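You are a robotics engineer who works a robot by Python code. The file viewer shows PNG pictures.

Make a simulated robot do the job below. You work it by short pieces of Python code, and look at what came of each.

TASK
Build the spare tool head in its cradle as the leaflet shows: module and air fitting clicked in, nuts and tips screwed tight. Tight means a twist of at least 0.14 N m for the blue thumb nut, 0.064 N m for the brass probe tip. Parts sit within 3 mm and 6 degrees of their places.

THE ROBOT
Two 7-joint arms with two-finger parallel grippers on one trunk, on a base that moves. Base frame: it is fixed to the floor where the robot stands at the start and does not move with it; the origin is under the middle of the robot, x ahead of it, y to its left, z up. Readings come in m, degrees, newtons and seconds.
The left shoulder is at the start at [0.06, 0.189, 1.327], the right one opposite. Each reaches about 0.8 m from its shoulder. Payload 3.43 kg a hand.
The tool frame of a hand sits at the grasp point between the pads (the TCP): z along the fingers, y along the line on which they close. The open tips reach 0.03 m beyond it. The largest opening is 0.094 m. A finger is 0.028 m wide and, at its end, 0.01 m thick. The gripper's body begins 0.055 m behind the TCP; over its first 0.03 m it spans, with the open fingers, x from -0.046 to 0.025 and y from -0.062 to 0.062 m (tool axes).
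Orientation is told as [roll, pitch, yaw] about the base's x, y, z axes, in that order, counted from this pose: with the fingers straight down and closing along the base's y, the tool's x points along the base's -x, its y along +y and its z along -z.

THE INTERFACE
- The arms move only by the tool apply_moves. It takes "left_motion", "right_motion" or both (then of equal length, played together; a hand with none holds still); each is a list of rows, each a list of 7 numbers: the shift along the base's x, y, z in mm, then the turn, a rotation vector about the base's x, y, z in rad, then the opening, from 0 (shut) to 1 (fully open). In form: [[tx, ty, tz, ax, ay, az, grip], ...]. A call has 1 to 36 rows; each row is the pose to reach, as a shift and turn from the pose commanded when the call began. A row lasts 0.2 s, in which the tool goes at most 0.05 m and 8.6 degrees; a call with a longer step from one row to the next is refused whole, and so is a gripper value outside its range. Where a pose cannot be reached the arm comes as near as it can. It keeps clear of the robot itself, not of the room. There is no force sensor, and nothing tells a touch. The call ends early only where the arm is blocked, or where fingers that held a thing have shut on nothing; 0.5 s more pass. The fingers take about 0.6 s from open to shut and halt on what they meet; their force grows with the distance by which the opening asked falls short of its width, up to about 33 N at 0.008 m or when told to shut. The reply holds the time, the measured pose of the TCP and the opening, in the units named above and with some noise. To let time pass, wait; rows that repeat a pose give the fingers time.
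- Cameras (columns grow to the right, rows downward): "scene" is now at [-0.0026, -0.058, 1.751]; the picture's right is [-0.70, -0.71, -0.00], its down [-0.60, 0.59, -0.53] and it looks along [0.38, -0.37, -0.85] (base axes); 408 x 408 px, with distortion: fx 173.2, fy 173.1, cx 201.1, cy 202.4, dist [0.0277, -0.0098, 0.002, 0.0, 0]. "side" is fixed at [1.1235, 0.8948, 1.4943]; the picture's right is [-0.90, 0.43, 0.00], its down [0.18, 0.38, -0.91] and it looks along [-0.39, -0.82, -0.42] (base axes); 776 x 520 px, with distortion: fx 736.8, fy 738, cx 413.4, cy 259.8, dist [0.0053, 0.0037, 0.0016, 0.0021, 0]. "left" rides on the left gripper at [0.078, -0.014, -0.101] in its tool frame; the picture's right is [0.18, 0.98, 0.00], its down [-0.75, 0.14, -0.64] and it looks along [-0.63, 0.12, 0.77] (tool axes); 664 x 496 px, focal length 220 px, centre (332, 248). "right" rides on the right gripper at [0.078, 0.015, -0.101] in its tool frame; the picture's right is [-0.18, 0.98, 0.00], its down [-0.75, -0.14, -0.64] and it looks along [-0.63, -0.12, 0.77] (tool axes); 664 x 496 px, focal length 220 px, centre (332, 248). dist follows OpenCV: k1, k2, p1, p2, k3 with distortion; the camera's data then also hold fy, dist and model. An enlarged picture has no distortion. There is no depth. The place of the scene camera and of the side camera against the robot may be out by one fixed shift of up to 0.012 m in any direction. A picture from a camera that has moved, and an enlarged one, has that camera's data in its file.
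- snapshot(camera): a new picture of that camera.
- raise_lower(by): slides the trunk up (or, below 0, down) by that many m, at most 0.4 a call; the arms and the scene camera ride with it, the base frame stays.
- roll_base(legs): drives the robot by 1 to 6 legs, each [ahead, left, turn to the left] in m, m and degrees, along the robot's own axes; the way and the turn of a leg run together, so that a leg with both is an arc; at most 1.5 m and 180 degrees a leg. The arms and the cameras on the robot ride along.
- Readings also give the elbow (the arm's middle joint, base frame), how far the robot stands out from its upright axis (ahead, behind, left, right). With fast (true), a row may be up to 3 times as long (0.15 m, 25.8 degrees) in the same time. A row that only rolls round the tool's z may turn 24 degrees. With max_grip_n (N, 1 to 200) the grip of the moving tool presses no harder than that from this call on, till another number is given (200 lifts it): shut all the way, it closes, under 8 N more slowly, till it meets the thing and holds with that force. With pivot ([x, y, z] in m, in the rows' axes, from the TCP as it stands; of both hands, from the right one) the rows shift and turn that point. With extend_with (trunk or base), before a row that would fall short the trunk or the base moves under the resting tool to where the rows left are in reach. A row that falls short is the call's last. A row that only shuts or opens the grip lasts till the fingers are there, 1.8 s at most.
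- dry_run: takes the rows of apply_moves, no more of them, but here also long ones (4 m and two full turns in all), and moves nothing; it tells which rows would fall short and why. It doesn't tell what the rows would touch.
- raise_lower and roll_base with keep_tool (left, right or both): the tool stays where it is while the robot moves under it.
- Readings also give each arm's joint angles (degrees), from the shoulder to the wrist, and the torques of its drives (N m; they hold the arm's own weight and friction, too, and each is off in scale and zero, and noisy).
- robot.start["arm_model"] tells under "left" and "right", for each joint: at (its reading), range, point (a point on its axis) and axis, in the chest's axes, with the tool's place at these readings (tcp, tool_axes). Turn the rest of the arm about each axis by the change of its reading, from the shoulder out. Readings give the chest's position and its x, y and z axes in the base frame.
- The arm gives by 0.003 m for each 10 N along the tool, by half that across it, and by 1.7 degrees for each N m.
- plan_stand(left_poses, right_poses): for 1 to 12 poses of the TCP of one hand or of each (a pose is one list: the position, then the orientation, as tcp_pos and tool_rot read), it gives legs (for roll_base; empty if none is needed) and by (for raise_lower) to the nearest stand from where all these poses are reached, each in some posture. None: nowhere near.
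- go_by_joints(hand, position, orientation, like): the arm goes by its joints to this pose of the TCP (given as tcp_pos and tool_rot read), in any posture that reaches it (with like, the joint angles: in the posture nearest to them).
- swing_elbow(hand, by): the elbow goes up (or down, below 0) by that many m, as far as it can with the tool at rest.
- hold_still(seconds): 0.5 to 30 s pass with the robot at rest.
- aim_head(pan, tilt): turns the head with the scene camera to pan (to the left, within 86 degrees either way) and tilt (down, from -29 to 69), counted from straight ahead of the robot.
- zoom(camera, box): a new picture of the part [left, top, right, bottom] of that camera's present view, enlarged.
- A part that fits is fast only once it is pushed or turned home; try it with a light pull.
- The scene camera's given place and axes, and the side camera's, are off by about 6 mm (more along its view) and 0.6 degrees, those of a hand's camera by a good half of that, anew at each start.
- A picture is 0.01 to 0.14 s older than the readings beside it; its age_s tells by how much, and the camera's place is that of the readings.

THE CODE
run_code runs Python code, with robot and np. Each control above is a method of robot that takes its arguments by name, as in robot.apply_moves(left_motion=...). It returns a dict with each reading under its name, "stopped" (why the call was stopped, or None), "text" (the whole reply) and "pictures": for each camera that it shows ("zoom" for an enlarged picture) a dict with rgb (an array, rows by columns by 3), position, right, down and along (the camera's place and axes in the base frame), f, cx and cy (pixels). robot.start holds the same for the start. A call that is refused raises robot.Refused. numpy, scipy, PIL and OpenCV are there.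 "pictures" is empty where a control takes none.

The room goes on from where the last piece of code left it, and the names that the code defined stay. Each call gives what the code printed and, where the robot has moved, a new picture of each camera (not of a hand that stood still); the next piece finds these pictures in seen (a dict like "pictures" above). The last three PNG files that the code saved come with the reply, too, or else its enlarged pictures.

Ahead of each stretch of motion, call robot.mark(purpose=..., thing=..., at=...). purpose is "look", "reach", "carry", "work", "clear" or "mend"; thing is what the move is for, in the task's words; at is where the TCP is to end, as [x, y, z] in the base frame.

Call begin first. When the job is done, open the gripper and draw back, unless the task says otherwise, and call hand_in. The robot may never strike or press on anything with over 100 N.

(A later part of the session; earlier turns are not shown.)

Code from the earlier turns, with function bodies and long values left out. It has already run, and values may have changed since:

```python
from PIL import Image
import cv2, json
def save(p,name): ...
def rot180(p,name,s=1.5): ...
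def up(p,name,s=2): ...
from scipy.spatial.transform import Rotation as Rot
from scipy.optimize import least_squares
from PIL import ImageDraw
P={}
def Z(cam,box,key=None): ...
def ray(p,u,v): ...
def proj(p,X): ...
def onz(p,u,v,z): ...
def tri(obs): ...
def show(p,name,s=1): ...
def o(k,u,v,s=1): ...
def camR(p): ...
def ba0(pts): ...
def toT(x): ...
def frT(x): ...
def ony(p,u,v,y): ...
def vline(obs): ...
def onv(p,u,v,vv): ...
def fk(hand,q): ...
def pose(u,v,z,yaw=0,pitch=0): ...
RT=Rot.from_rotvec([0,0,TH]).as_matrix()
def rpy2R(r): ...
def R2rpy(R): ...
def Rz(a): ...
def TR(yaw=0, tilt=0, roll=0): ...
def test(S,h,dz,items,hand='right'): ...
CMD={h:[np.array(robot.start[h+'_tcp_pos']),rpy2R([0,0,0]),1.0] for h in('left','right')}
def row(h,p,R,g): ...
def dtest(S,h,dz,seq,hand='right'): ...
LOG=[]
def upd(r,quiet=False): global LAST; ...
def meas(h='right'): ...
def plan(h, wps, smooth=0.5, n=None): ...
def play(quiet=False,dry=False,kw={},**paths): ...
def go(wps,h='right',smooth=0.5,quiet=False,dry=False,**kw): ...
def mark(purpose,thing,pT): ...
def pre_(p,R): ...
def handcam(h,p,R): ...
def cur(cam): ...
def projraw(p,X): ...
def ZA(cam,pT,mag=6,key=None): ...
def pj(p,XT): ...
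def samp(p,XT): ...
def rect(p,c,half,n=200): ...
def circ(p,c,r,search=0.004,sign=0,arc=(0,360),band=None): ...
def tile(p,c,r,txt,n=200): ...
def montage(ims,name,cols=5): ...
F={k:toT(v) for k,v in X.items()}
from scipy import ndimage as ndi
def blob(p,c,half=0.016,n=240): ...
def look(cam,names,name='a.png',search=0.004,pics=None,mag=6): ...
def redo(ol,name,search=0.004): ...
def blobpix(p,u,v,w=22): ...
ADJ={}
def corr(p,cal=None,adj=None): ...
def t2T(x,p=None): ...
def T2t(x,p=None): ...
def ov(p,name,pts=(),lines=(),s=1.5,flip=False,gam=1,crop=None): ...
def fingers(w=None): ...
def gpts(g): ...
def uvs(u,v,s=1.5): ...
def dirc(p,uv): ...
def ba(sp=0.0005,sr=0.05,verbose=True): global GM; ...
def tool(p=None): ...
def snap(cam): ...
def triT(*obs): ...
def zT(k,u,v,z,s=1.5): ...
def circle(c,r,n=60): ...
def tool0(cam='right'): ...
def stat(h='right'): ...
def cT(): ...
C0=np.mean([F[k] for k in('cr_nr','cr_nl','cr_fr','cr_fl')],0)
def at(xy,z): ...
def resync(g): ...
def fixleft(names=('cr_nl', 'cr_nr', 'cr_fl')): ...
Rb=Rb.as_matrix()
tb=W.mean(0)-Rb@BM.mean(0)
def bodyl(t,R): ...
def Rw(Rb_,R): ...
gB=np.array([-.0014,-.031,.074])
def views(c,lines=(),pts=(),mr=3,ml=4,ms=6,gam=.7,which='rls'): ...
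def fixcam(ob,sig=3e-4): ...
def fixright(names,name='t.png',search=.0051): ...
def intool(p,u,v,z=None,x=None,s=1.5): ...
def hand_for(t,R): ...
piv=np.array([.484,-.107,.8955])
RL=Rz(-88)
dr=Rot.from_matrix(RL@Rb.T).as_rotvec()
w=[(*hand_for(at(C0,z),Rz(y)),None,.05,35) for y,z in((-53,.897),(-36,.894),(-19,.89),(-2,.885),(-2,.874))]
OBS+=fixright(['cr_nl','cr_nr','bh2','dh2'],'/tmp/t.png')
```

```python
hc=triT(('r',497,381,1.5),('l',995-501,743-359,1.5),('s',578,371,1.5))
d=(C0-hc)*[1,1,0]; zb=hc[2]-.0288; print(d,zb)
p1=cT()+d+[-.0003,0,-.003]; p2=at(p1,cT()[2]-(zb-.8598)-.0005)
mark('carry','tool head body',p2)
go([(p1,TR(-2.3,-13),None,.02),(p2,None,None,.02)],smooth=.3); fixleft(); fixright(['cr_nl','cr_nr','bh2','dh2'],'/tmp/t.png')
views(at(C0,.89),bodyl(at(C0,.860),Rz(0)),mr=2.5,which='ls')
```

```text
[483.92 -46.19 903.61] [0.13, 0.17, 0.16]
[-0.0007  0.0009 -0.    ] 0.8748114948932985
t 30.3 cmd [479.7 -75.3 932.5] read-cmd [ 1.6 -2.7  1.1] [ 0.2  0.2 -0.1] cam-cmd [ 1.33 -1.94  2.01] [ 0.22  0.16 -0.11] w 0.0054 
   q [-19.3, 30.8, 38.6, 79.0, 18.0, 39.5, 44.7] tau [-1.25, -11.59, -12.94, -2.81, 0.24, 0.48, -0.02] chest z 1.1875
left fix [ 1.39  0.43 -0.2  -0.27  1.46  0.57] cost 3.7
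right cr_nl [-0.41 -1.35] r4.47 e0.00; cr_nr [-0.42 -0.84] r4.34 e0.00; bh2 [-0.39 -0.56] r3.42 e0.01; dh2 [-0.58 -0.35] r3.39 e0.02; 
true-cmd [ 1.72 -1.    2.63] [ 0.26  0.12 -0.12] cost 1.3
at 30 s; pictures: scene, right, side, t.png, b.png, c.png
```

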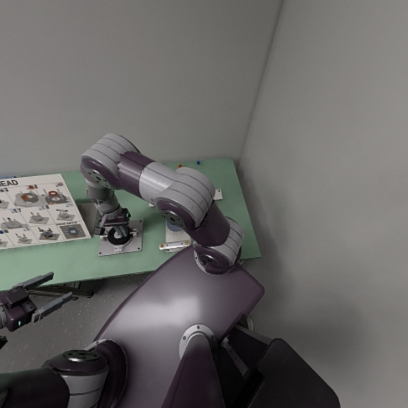

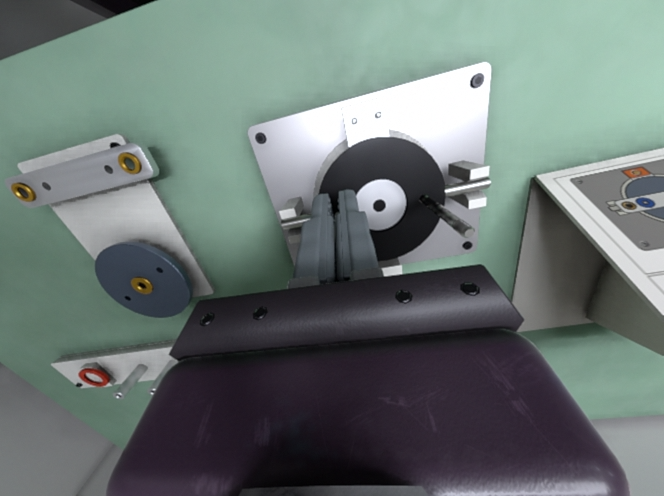

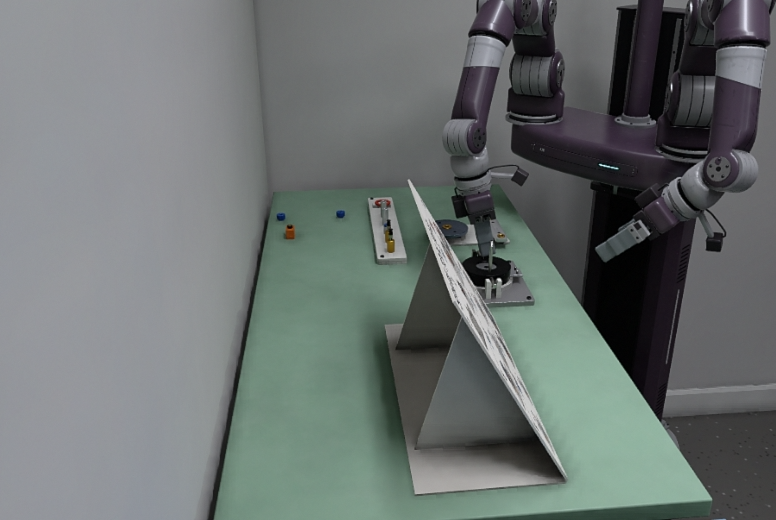

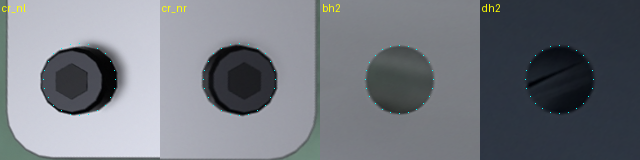

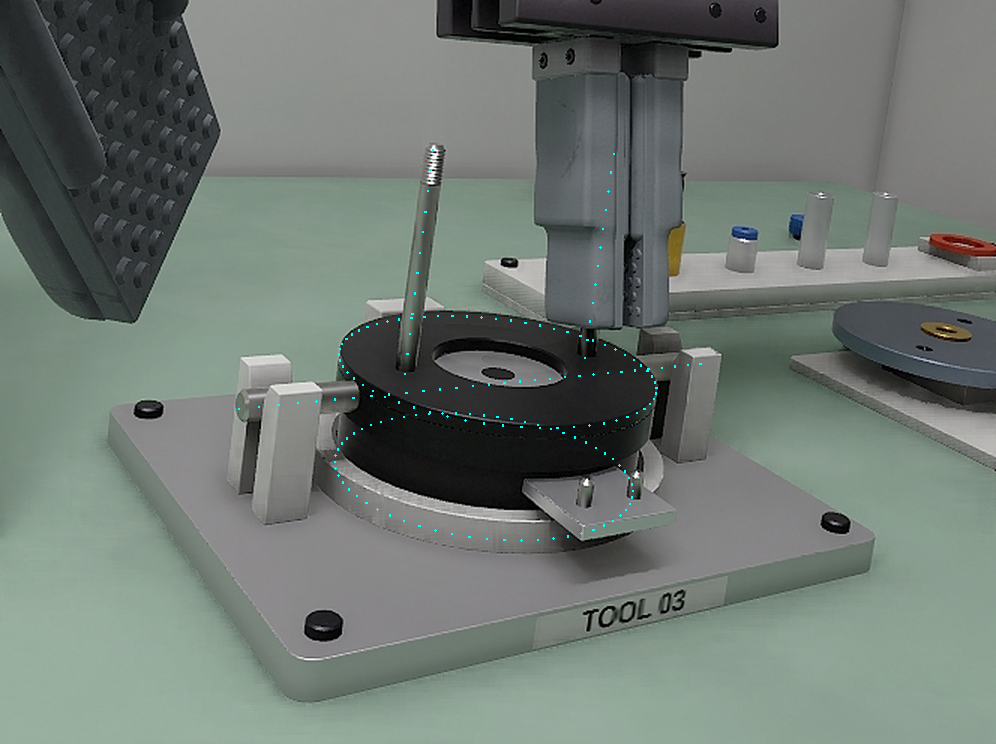

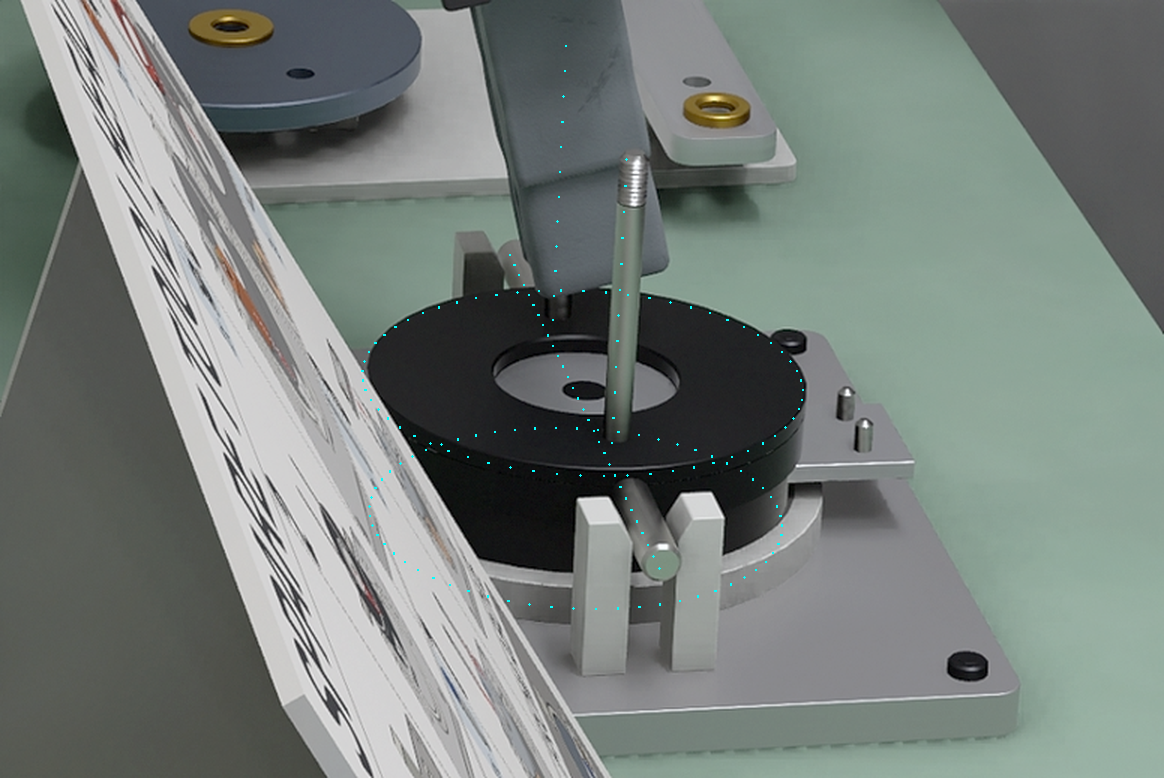

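```python
ba(verbose=['cr_nr','cr_nl','cr_fr','cr_fl'])
ims=[]
ZA('side',F['mod'],12,'s_mod');ZA('left',F['mod'],12,'l_mod')
def cropat(p,c,half,n=400,pts=(),lines=(),gam=.7,flip=None):
    u,v=pj(p,np.array(c)); s=n/(2*half)
    M=np.array([[s,0,n/2-.5-(u-.5)*s],[0,s,n/2-.5-(v-.5)*s]]); a=cv2.warpAffine(p['rgb'],M,(n,n),flags=cv2.INTER_CUBIC)
    im=Image.fromarray((255*(a/255.)**gam).astype(np.uint8)); d=ImageDraw.Draw(im)
    for q in pts:
        x,y=(pj(p,np.array(q))-[u,v])*s+n/2-.5; d.line([x-4,y,x+4,y],fill=(255,0,255)); d.line([x,y-4,x,y+4],fill=(255,0,255))
    for l in lines:
        for x,y in (pj(p,np.array(l))-[u,v])*s+n/2-.5: d.ellipse([x-.6,y-.6,x+.6,y+.6],fill=(0,255,255))
    return im.rotate(180) if (p['cam']=='left' if flip is None else flip) else im
def boxl(c,sx,sy,z0,z1,yaw,n=10):
    K=[np.r_[np.array(c[:2]),0]+Rz(yaw)@[a*sx/2,b*sy/2,0] for a,b in((1,1),(1,-1),(-1,-1),(-1,1))];L=[]
    for i in range(4):
        L+=[np.linspace(K[i]+[0,0,z],K[(i+1)%4]+[0,0,z],n) for z in(z0,z1)]+[np.linspace(K[i]+[0,0,z0],K[i]+[0,0,z1],n)]
    return L
def orange(p):
    a=p['rgb'].astype(float); m=(a[...,0]>1.45*a[...,1])&(a[...,1]>1.25*a[...,2])&(a[...,0]>45); return m
def outline(p,maskf,c):
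    m=ndi.binary_opening(ndi.binary_closing(maskf(p),iterations=2),iterations=1);L,k=ndi.label(m);u,v=pj(p,np.array(c));best=None
    for i in range(1,k+1):
        ys,xs=np.nonzero(L==i)
        if len(ys)>150:
            dd=np.hypot(xs.mean()-u,ys.mean()-v)
            if best is None or dd<best[0]: best=(dd,np.c_[xs,ys]+.5)
    return best[1]
def fit_support(ps,maskf,model,x0,c):
    a=np.radians(np.arange(0,360,6));D=np.c_[np.cos(a),np.sin(a)];S=[(outline(p,maskf,c)@D.T).max(0)+.2 for p in ps]
    def res(x): 
        M=model(x); return np.concatenate([(pj(p,M)@D.T).max(0)-s for p,s in zip(ps,S)])
    s=least_squares(res,x0,x_scale=[1e-3 if abs(v)<1.5 else 1 for v in x0],loss='soft_l1'); print('fit',s.x,'rms px',np.std(s.fun).round(2)); return s.x
ps=[P[k] for k in('r1_mod','r2_mod','l2_mod','s_mod','l_mod')]
mx=fit_support(ps,orange,lambda x:np.concatenate(boxl(x[:2],*x[2:],n=2)),[.867,-.331,.018,.028,.85,.872,5.],F['mod']-[0,0,.01])
montage([cropat(p,at(mx,.862),h,330,lines=boxl(mx[:2],*mx[2:])) for p,h in zip(ps,(110,110,45,110,70))],'a.png',3)
```

```text
side [3.18 6.49 9.55] [ 0.143  0.066 -0.187] sd [1.47 1.5  1.49]
left [ 0.68  3.55 -0.58] [ 0.353 -0.129 -0.   ] sd [0.5  0.64 0.61]
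right [-3.82  1.78 -2.01] [-0.464  0.089  0.291] sd [0.09 0.21 0.31]
cost 76.5 n 78 rms mm 0.093 [('sF', 'side', 3, 0.4), ('sN', 'side', 3, 0.35), ('body', 'right', 3, 0.3), ('sF', 'right', 3, 0.18)]
GM [ 13.84  47.86  30.04  24.66 -64.01  21.62  39.38  24.15  47.09 -74.24] [0.08 0.47 0.16 0.25 0.06 0.08 0.09 0.12 0.13 0.11] [0.49 0.58 0.21 0.03 0.07 0.09 1.09 0.36 0.31 0.57 0.28 0.27 0.28 0.31]
   cr_fl [548.66  33.84 861.12] [0.36 0.35 0.48]
   cr_fr [ 548.2  -126.19  861.11] [0.32 0.4  0.45]
   cr_nl [418.6   34.22 861.19] [0.26 0.31 0.43]
   cr_nr [ 418.18 -125.94  861.1 ] [0.23 0.28 0.41]
   ('right', 9) [-0.04 -0.32  0.3 ] [-0.01  -0.006  0.023]
   ('right', 10) [0.2  0.35 0.22] [ 0.011 -0.001 -0.017]
Traceback (most recent call last):
  File "code33", line 35, in <module>
    mx=fit_support(ps,orange,lambda x:np.concatenate(boxl(x[:2],*x[2:],n=2)),[.867,-.331,.018,.028,.85,.872,5.],F['mod']-[0,0,.01])
  File "code33", line 30, in fit_support
    a=np.radians(np.arange(0,360,6));D=np.c_[np.cos(a),np.sin(a)];S=[(outline(p,maskf,c)@D.T).max(0)+.2 for p in ps]
                                                                      ~~~~~~~^^^^^^^^^^^
  File "code33", line 28, in outline
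    return best[1]
           ~~~~^^^
TypeError: 'NoneType' object is not subscriptable
at 30 s; pictures: 242_zoom.png, 243_zoom.png
```

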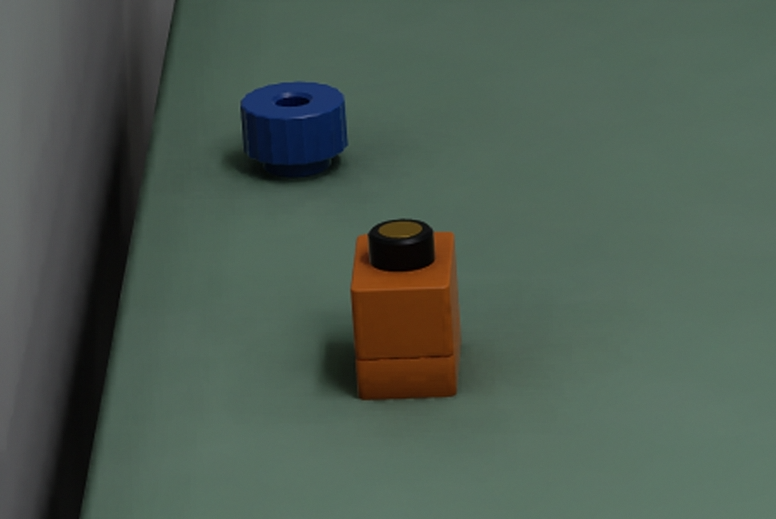

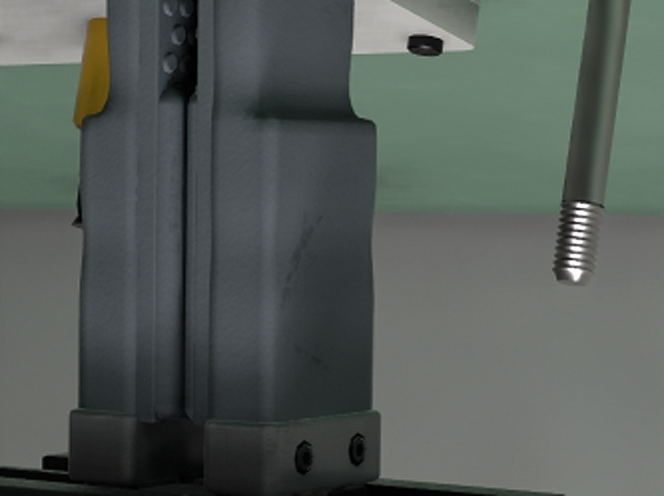

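```python
ps=[P[k] for k in('r1_mod','r2_mod','l2_mod','s_mod')]
mx=fit_support(ps,orange,lambda x:np.concatenate(boxl(x[:2],*x[2:],n=2)),[.867,-.331,.018,.028,.85,.872,5.],F['mod']-[0,0,.01])
montage([cropat(p,at(mx,.862),h,400,lines=boxl(mx[:2],*mx[2:])) for p,h in zip(ps,(110,110,45,110))],'a.png',2)
```

```text
fit [ 0.866  -0.3307  0.0172  0.0266  0.8507  0.8718  0.3707] rms px 1.49
at 30 s; pictures: a.png
```

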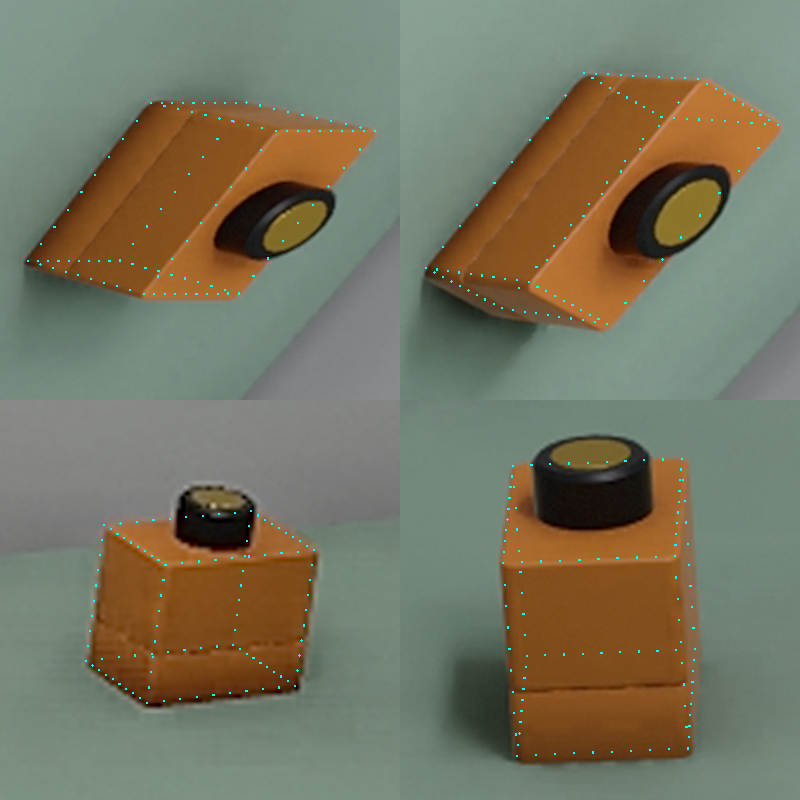

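```python
CMD['right'][0]=CMD['right'][0]+frT([.0012,-.0012,.001]); CMD['right'][1]=Rz(-.2)@CMD['right'][1]
C0=np.mean([F[k] for k in('cr_nr','cr_nl','cr_fr','cr_fl')],0)
def tcp_for(tip,R): return np.array(tip)-0.03*toT(R[:,2])
RM=TR(1.5,10); pM=tcp_for([.864,-.3307,.8568],RM); print(pM)
w1=[(None,None,.25),(cT()+[.006,0,.075],TR(-1,-9),.4,.13)]
w2=[(pM+[-.02,0,.05],RM,.52,.22),(pM+[0,0,.004],None,None,.09)]
go(w1+w2,dry=True)
```

```text
[ 0.8588 -0.3308  0.8863]
every row is in reach
at 30 s; pictures: scene, side
```

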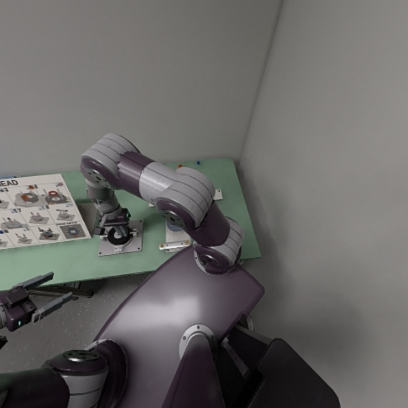

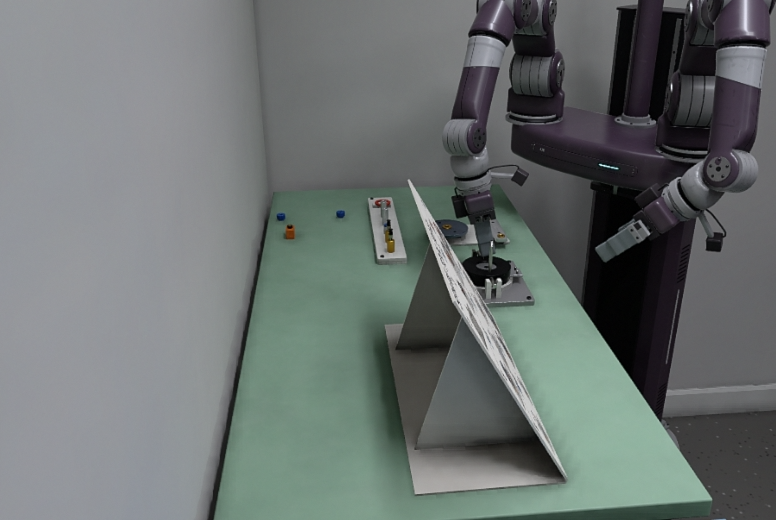

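```python
def release(g,wps,**kw):
    first=(CMD['right'][0],CMD['right'][1],g); CMD['right'][2]=g
    return play(right=[first]+plan('right',wps,.4),kw=kw)
mark('clear','tool head body',w1[-1][0]); release(.25,w1[1:])
OBS+=fixright(['cr_nl','cr_nr','bh1','bh2','dh1','dh2'],'/tmp/t.png'); ZA('right',at(C0,.9),2.5,'r_bodyin'); ZA('right',[.424,-.046,.88],6,'r_pins')
mark('reach','module',pM); go(w2); fixleft()
ML=boxl(mx[:2],*mx[2:])
views(at(mx,.865),ML,fingers(),mr=4,ms=8,which='rs')
ov(ZA('left',at(C0,.9),5,'l_bodyin'),'b.png',[],bodyl(at(C0,.860),Rz(0)),flip=True,gam=.7); ZA('side',at(C0,.905),7,'s_bodyin');
```

```text
t 32.2 cmd [ 486.9  -76.5 1008.5] read-cmd [-0.1  0.7 -0.8] [-0.1  0.   0.2] cam-cmd [ 1.18  1.12 -0.54] [-0.06  0.    0.21] w 0.0367 
   q [-20.4, 21.6, 34.6, 83.4, 10.8, 45.6, 51.1] tau [-0.16, -11.35, -13.81, -4.01, 0.09, 0.22, -0.02] chest z 1.187
right cr_nl [0.85 0.07] r4.34 e0.00; cr_nr [1.02 0.25] r4.23 e0.00; bh1 [1.2  0.27] r3.45 e0.01; bh2 [1.14 0.28] r3.41 e0.02; dh1 [1.22 0.33] r3.35 e0.01; dh2 [1.15 0.37] r3.39 e0.01; 
true-cmd [ 0.28  0.77 -0.36] [-0.03  0.03  0.15] cost 0.9
t 36.5 cmd [ 858.8 -330.8  890.3] read-cmd [-0.4 -0.  -1.7] [-0.3 -0.  -0.2] cam-cmd [-0.42 -0.75 -2.23] [-0.21  0.12 -0.16] w 0.0485 
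   q [27.3, 62.0, 22.1, 46.8, -2.8, 39.2, 11.1] tau [-0.72, -16.76, -15.98, -4.69, -0.06, -0.17, 0.03] chest z 1.1867
left fix [ 1.37  0.47 -0.11 -0.46  1.48  0.49] cost 3.7
at 37 s; pictures: scene, right, side, a.png, c.png, b.png
```

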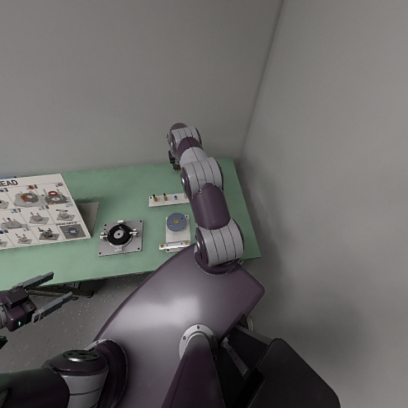

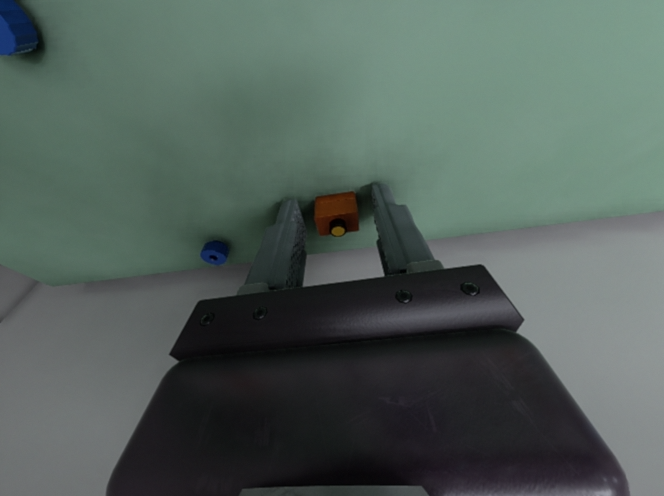

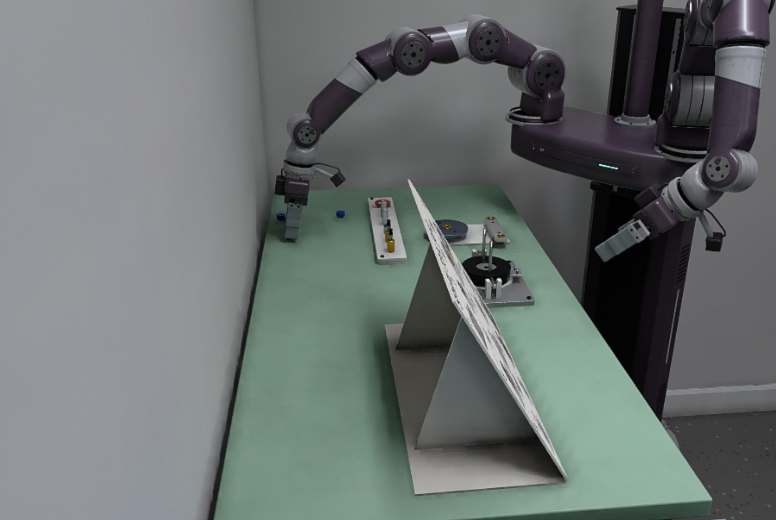

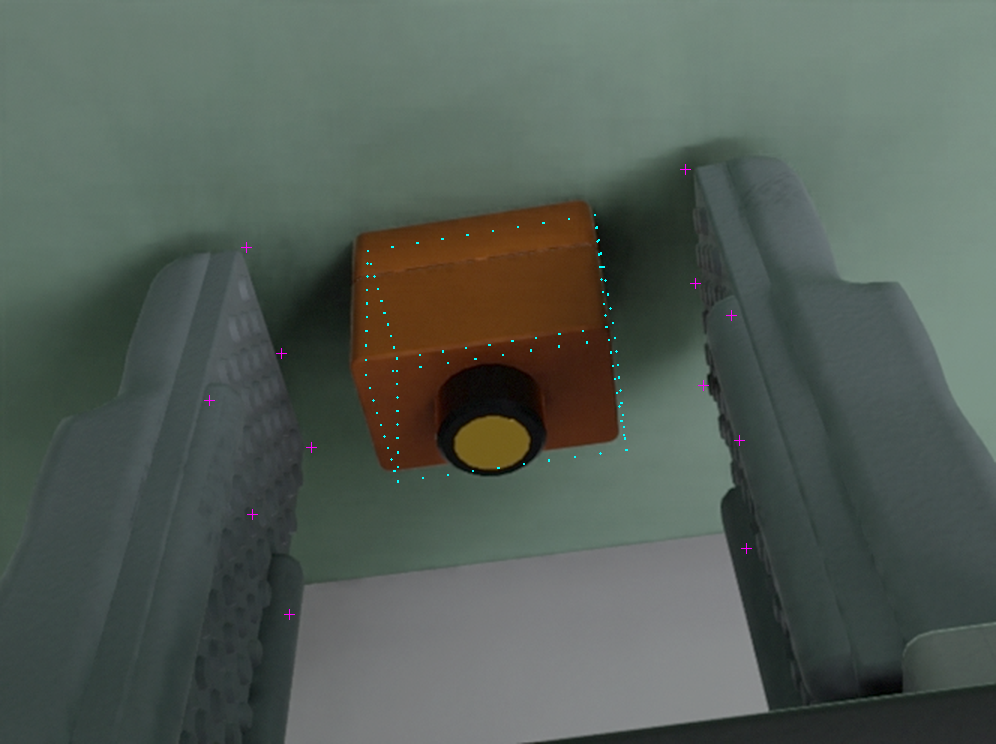

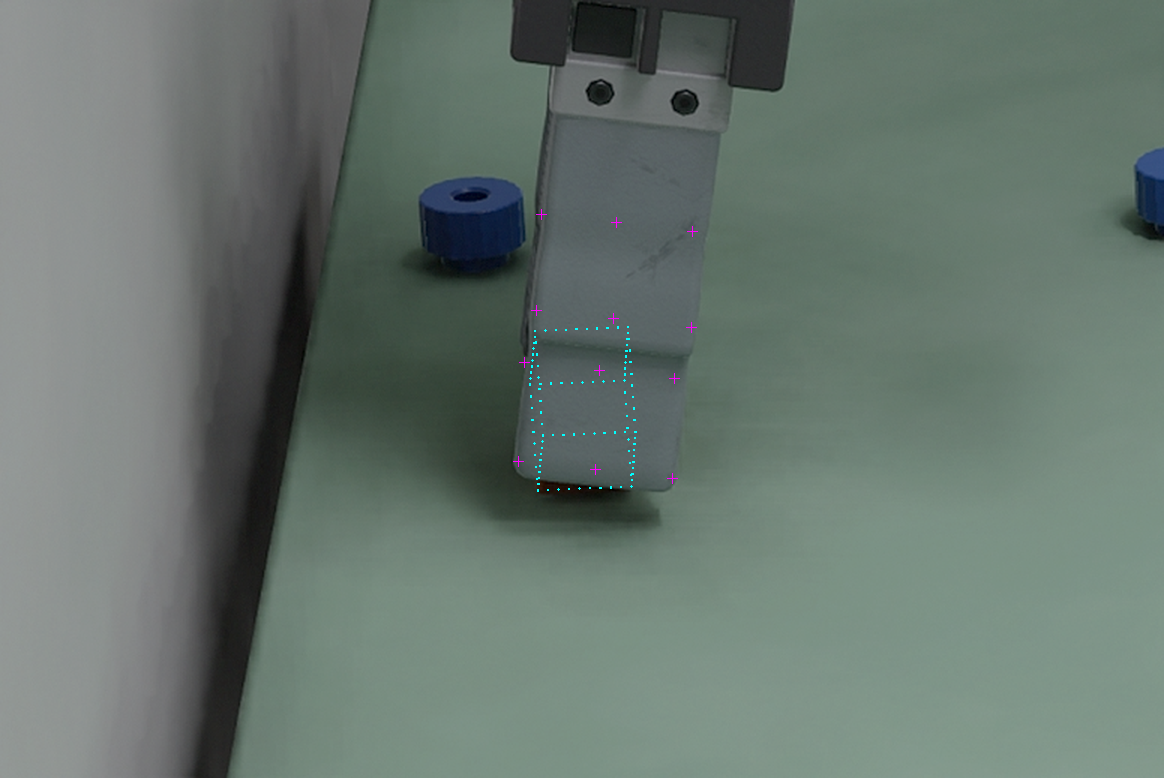

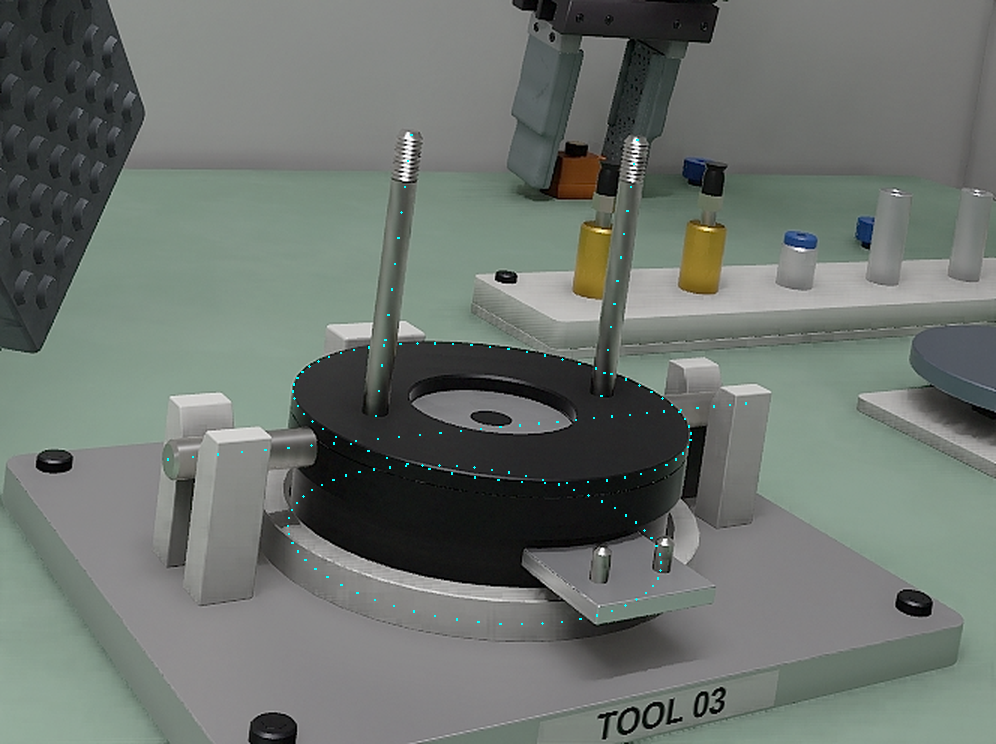

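```python
m2=fit_support([P['r']],orange,lambda x:np.concatenate(boxl(x[:2],.0174,.0270,x[2],x[2]+.0215,x[3],n=2)),[.866,-.331,.8505,2.],at(mx,.86))
print(T2t(at(m2,m2[2]))*1000)
for n in('nutA','nutB'): ZA('right',F[n]+[-.002,0,0],5,'r13_'+n)
dv=m2[1]-tool()[0][1]; print(dv)
go([(cT()+[-.0005,dv,-.002],TR(np.clip(m2[3],0,4)+.15,10),.36,.02),(None,None,0.15)],smooth=.3)
def modfit(p,tilt=10,x0=None):
    # module pose in the tool frame; returns bottom centre (tool frame) and pitch error
    t,R=tool(p); Rm=(RT.T@TR(0,tilt)).T
    B=np.concatenate(boxl([0,0],.0174,.0270,0,.0215,0,n=2))
    f=lambda x:t+(x[:3]+B@(Rm@Rot.from_euler('y',x[3]-2,degrees=True).as_matrix()).T)@R.T
    return fit_support([p],orange,f,x0 or [-.001,0,.037,2.],t2T([0,0,.026],p))
views(at(mx,.865),mr=6,which='r'); mt=modfit(P['r'])
```

```text
fit [ 0.8703 -0.3331  0.842   2.6684] rms px 16.45
[-3.7847 -1.6153 47.4828]
-0.0015005500772028446
t 37.3 cmd [ 858.3 -332.3  888.3] read-cmd [ 1.1 -0.3  0.1] [-0.   0.1 -0. ] cam-cmd [ 0.69 -0.71  1.35] [0.04 0.04 0.  ] w 0.027 
   q [27.7, 62.0, 22.2, 46.9, -1.8, 38.9, 8.7] tau [0.36, -16.0, -13.39, -3.26, -0.07, -0.11, -0.09] chest z 1.1867
fit [ -0.0224  -0.0061   0.0823 -30.7425] rms px 11.29
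at 37 s; pictures: scene, right, side, a.png
```

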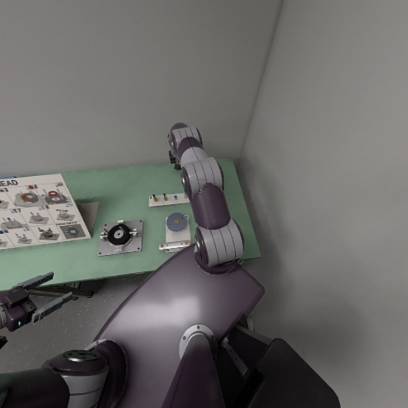

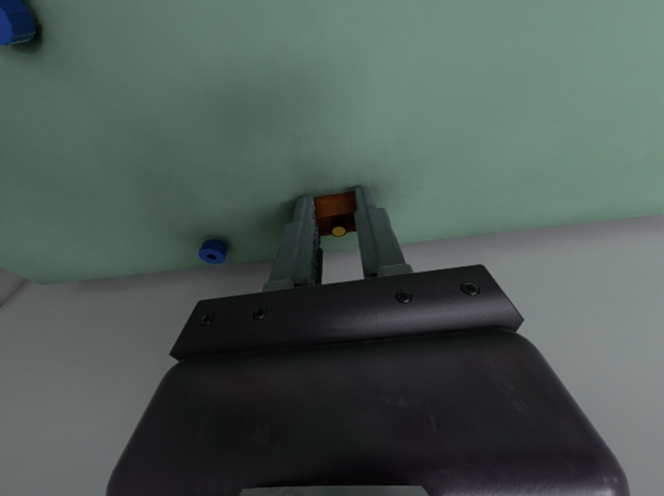

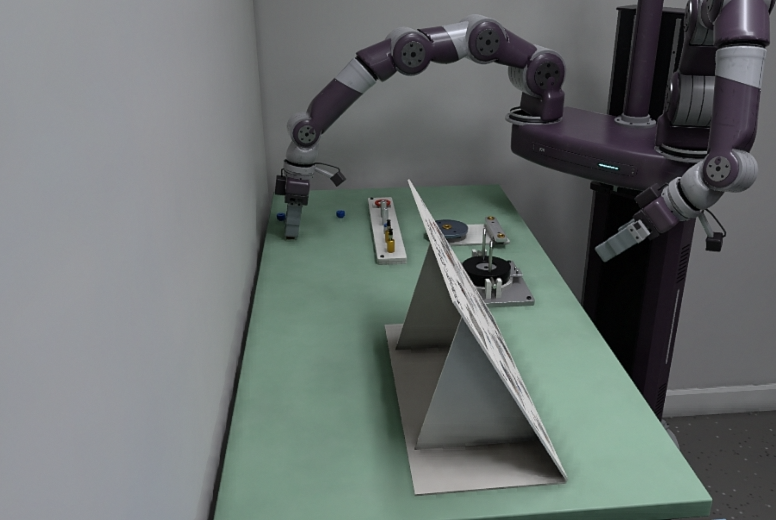

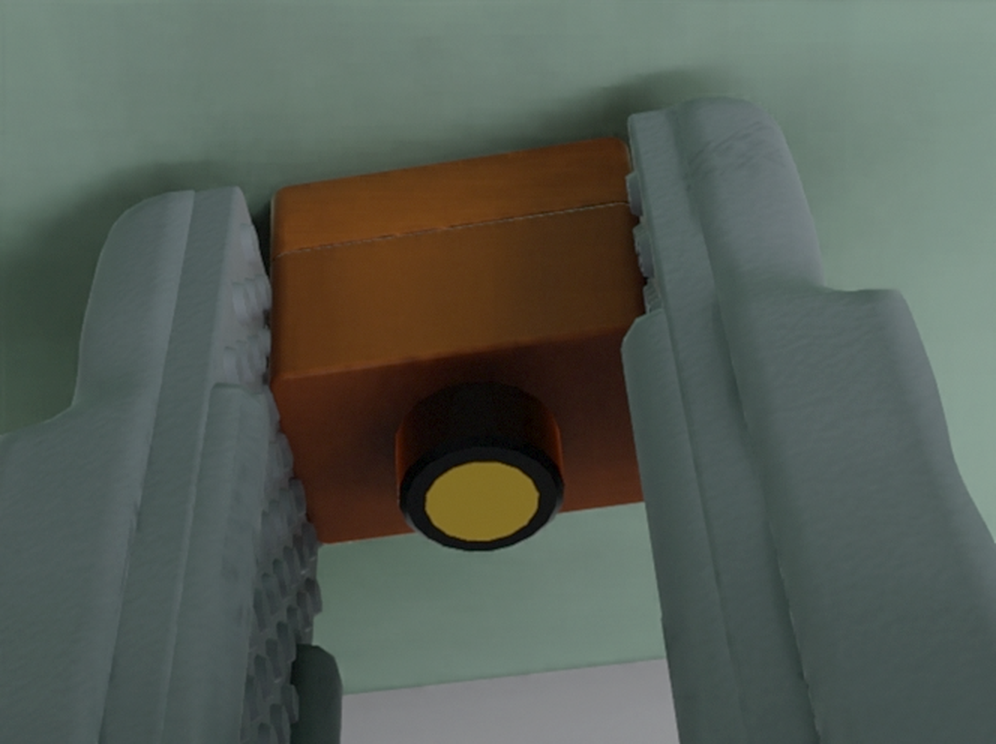

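```python
def fl(u,v): return (995-u,743-v,1.5)
pL=triT(('l_bodyin',*fl(602,548)),('s11',864,421,1.5)); pR=triT(('l_bodyin',*fl(665,540)),('s11',847,389,1.5))
PIN=(pL+pR)/2
pH=at(PIN,.8835+.038+.005)-[.0072,0,0]
mark('carry','module',pH-[0,0,.012])
go([(cT()+[-.012,0,.04],None,None,.1),([.68,-.26,.975],None,None,.2),([.44,-.15,.965],TR(0,10),None,.2),(at(pH,.955),None,None,.15),(pH,None,None,.06)])
fixleft(); OBS+=fixright(['cr_nl','cr_nr','bh2','bh1'],'/tmp/t.png')
ML=boxl(PIN,.0174,.027,.8885,.910,0)
views(at(PIN,.89),ML,[pL,pR],mr=5,ml=8,ms=12)
```

```text
[423.94 -37.19 883.45] [0.09, 0.09]
[423.69 -53.23 883.34] [0.05, 0.05]
t 42.6 cmd [416.6 -45.2 926.5] read-cmd [-1.9 -0.4 -1.2] [-0.1  0.2 -0. ] cam-cmd [-1.33  0.88 -0.33] [ 0.03  0.23 -0.05] w 0.027 
   q [-40.6, 21.9, 52.9, 74.5, -19.5, 30.1, 95.2] tau [-0.12, -11.88, -13.49, -3.19, -0.17, -0.08, 0.06] chest z 1.1867
left fix [-0.34  0.68 -0.33 -0.12  0.08 -0.67] cost 1.4
right cr_nl [0.37 0.49] r4.77 e0.00; cr_nr [0.27 0.01] r4.79 e0.00; bh2 [ 0.3  -0.45] r3.41 e0.02; bh1 [ 0.24 -0.53] r3.40 e0.02; 
true-cmd [-1.35  0.63 -0.8 ] [ 0.01  0.23 -0.04] cost 0.4
at 43 s; pictures: scene, right, side, a.png, b.png, c.png
```

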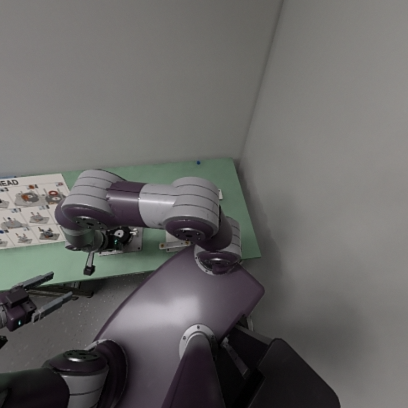

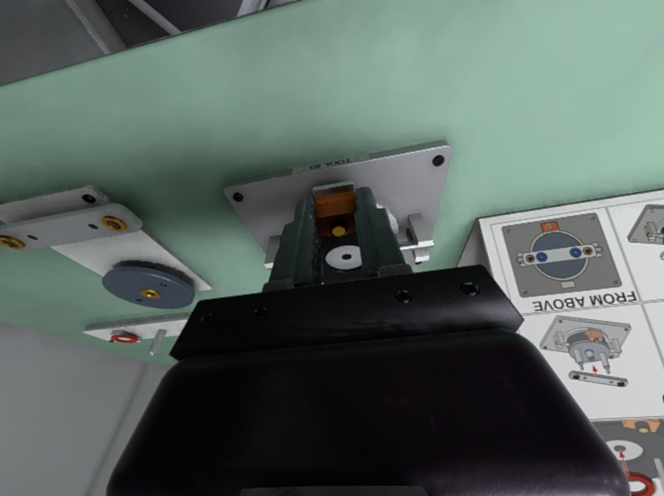

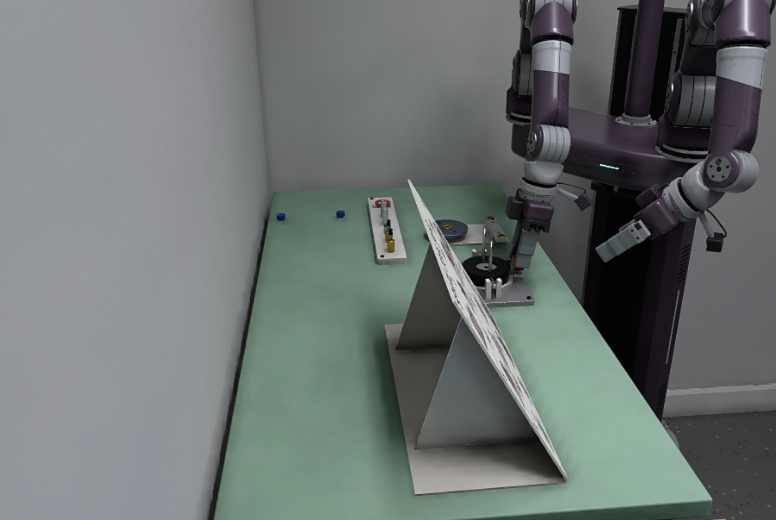

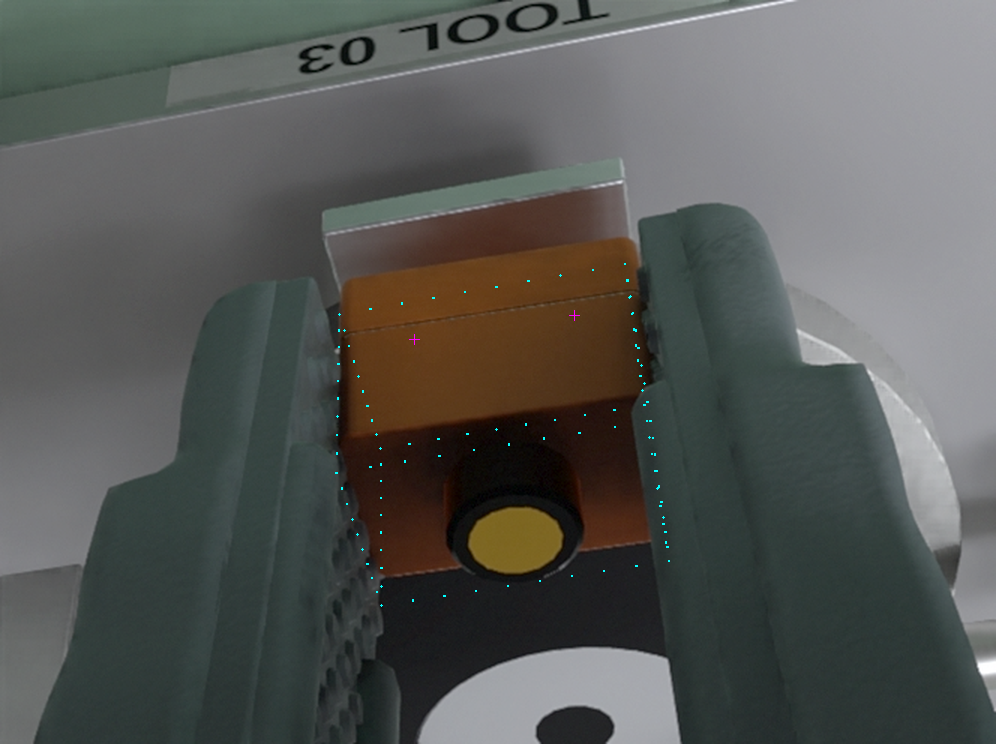

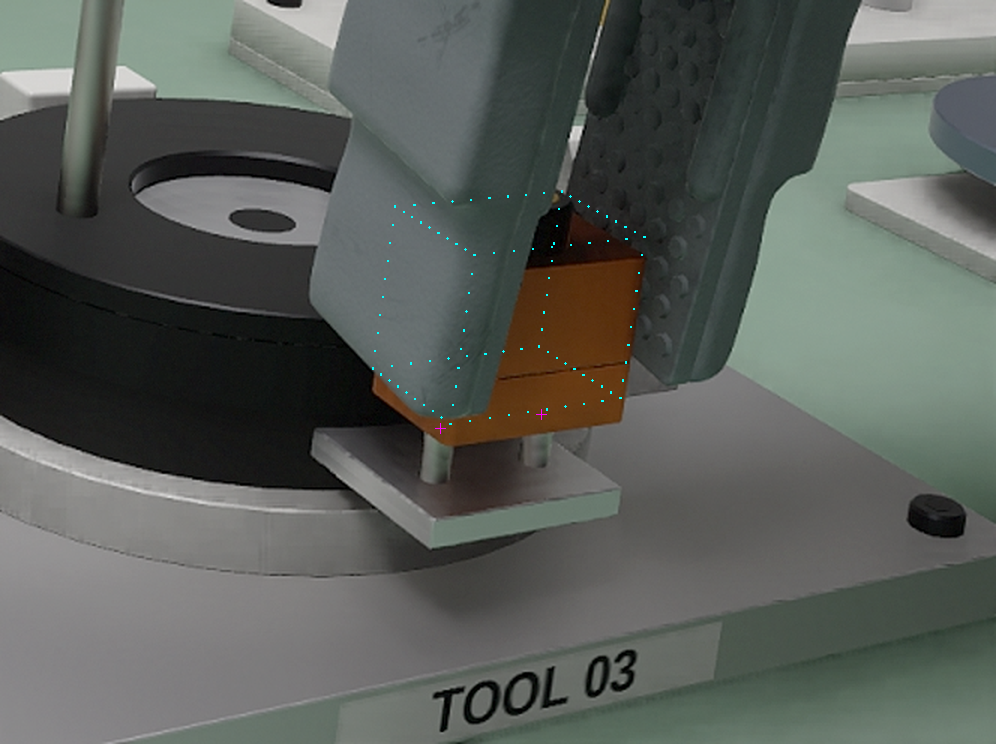

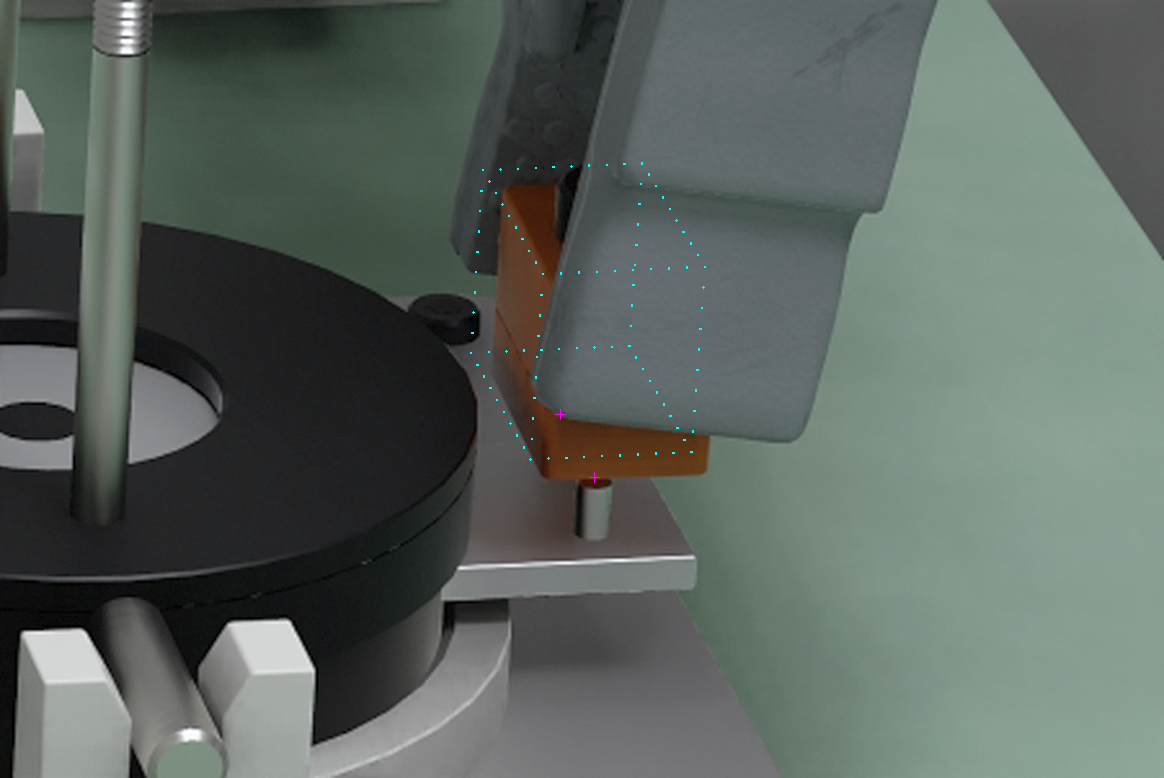

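```python
bfl=triT(('r',632,236,1.5),('l',*fl(449,447)),('s',707,473,1.5)); bfr=triT(('r',342,280,1.5),('l',*fl(621,423))); bbl=triT(('l',*fl(372,391)),('s',546,479,1.5)); tfr=triT(('r',343,438,1.5),('l',*fl(641,257)))
sl=triT(('r',625,181,1.5),('l',*fl(432,518)),('s',696,555,1.5)); sr=triT(('r',324,235,1.5),('l',*fl(621,489)))
pb=triT(('l',*fl(433,480)),('s',592,535,1.5))
mc=(bfr+bbl)/2; print(mc,PIN)
```

```text
[413.55 -30.77 886.36] [0.16, 0.17, 0.04]
[413.3  -58.02 885.87] [0.04, 0.04]
[430.84 -31.06 886.28] [0.14, 0.14]
[413.56 -57.63 907.77] [0.19, 0.19]
[414.22 -30.43 876.92] [0.05, 0.09, 0.07]
[414.37 -60.38 876.36] [0.2, 0.2]
[423.76 -37.24 876.56] [0.02, 0.02]
[ 0.4221 -0.0445  0.8861] [ 0.4238 -0.0452  0.8834]
at 43 s; pictures: none, as the robot has not moved
```

```python
p1=cT()+[.0017,-.0008,-.001]; p2=p1-[0,0,.0086+.003]
mark('work','module',p2)
go([(p1,None,None,.008),(p2,None,None,.015)],smooth=.3)
fixleft(); fixright(['cr_nl','cr_nr','bh2','bh1'],'/tmp/t.png')
ML=boxl(PIN,.0174,.027,.8765,.898,0)
views(at(PIN,.885),ML,mr=5,ml=8,ms=12,which='ls')
```

```text
t 44.3 cmd [418.3 -46.  913.9] read-cmd [-2.   1.2  1.9] [-0.1 -0.1 -0.1] cam-cmd [-2.    0.04  2.75] [-0.07 -0.04 -0.06] w 0.027 
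   q [-40.5, 23.3, 53.4, 73.5, -20.5, 29.4, 96.3] tau [-1.25, -9.51, -10.55, -2.1, 0.33, -0.65, -0.09] chest z 1.1865
left fix [-0.33  0.6  -0.23 -0.12  0.04 -0.73] cost 1.2
right cr_nl [-0.48 -0.46] r4.80 e0.00; cr_nr [-0.32 -0.89] r4.83 e0.00; bh2 [-0.07 -1.31] r3.41 e0.02; bh1 [ 0.  -1.4] r3.40 e0.02; 
true-cmd [-1.39  0.69  2.38] [-0.08 -0.06 -0.13] cost 1.3
at 44 s; pictures: scene, right, side, t.png, b.png, c.png
```

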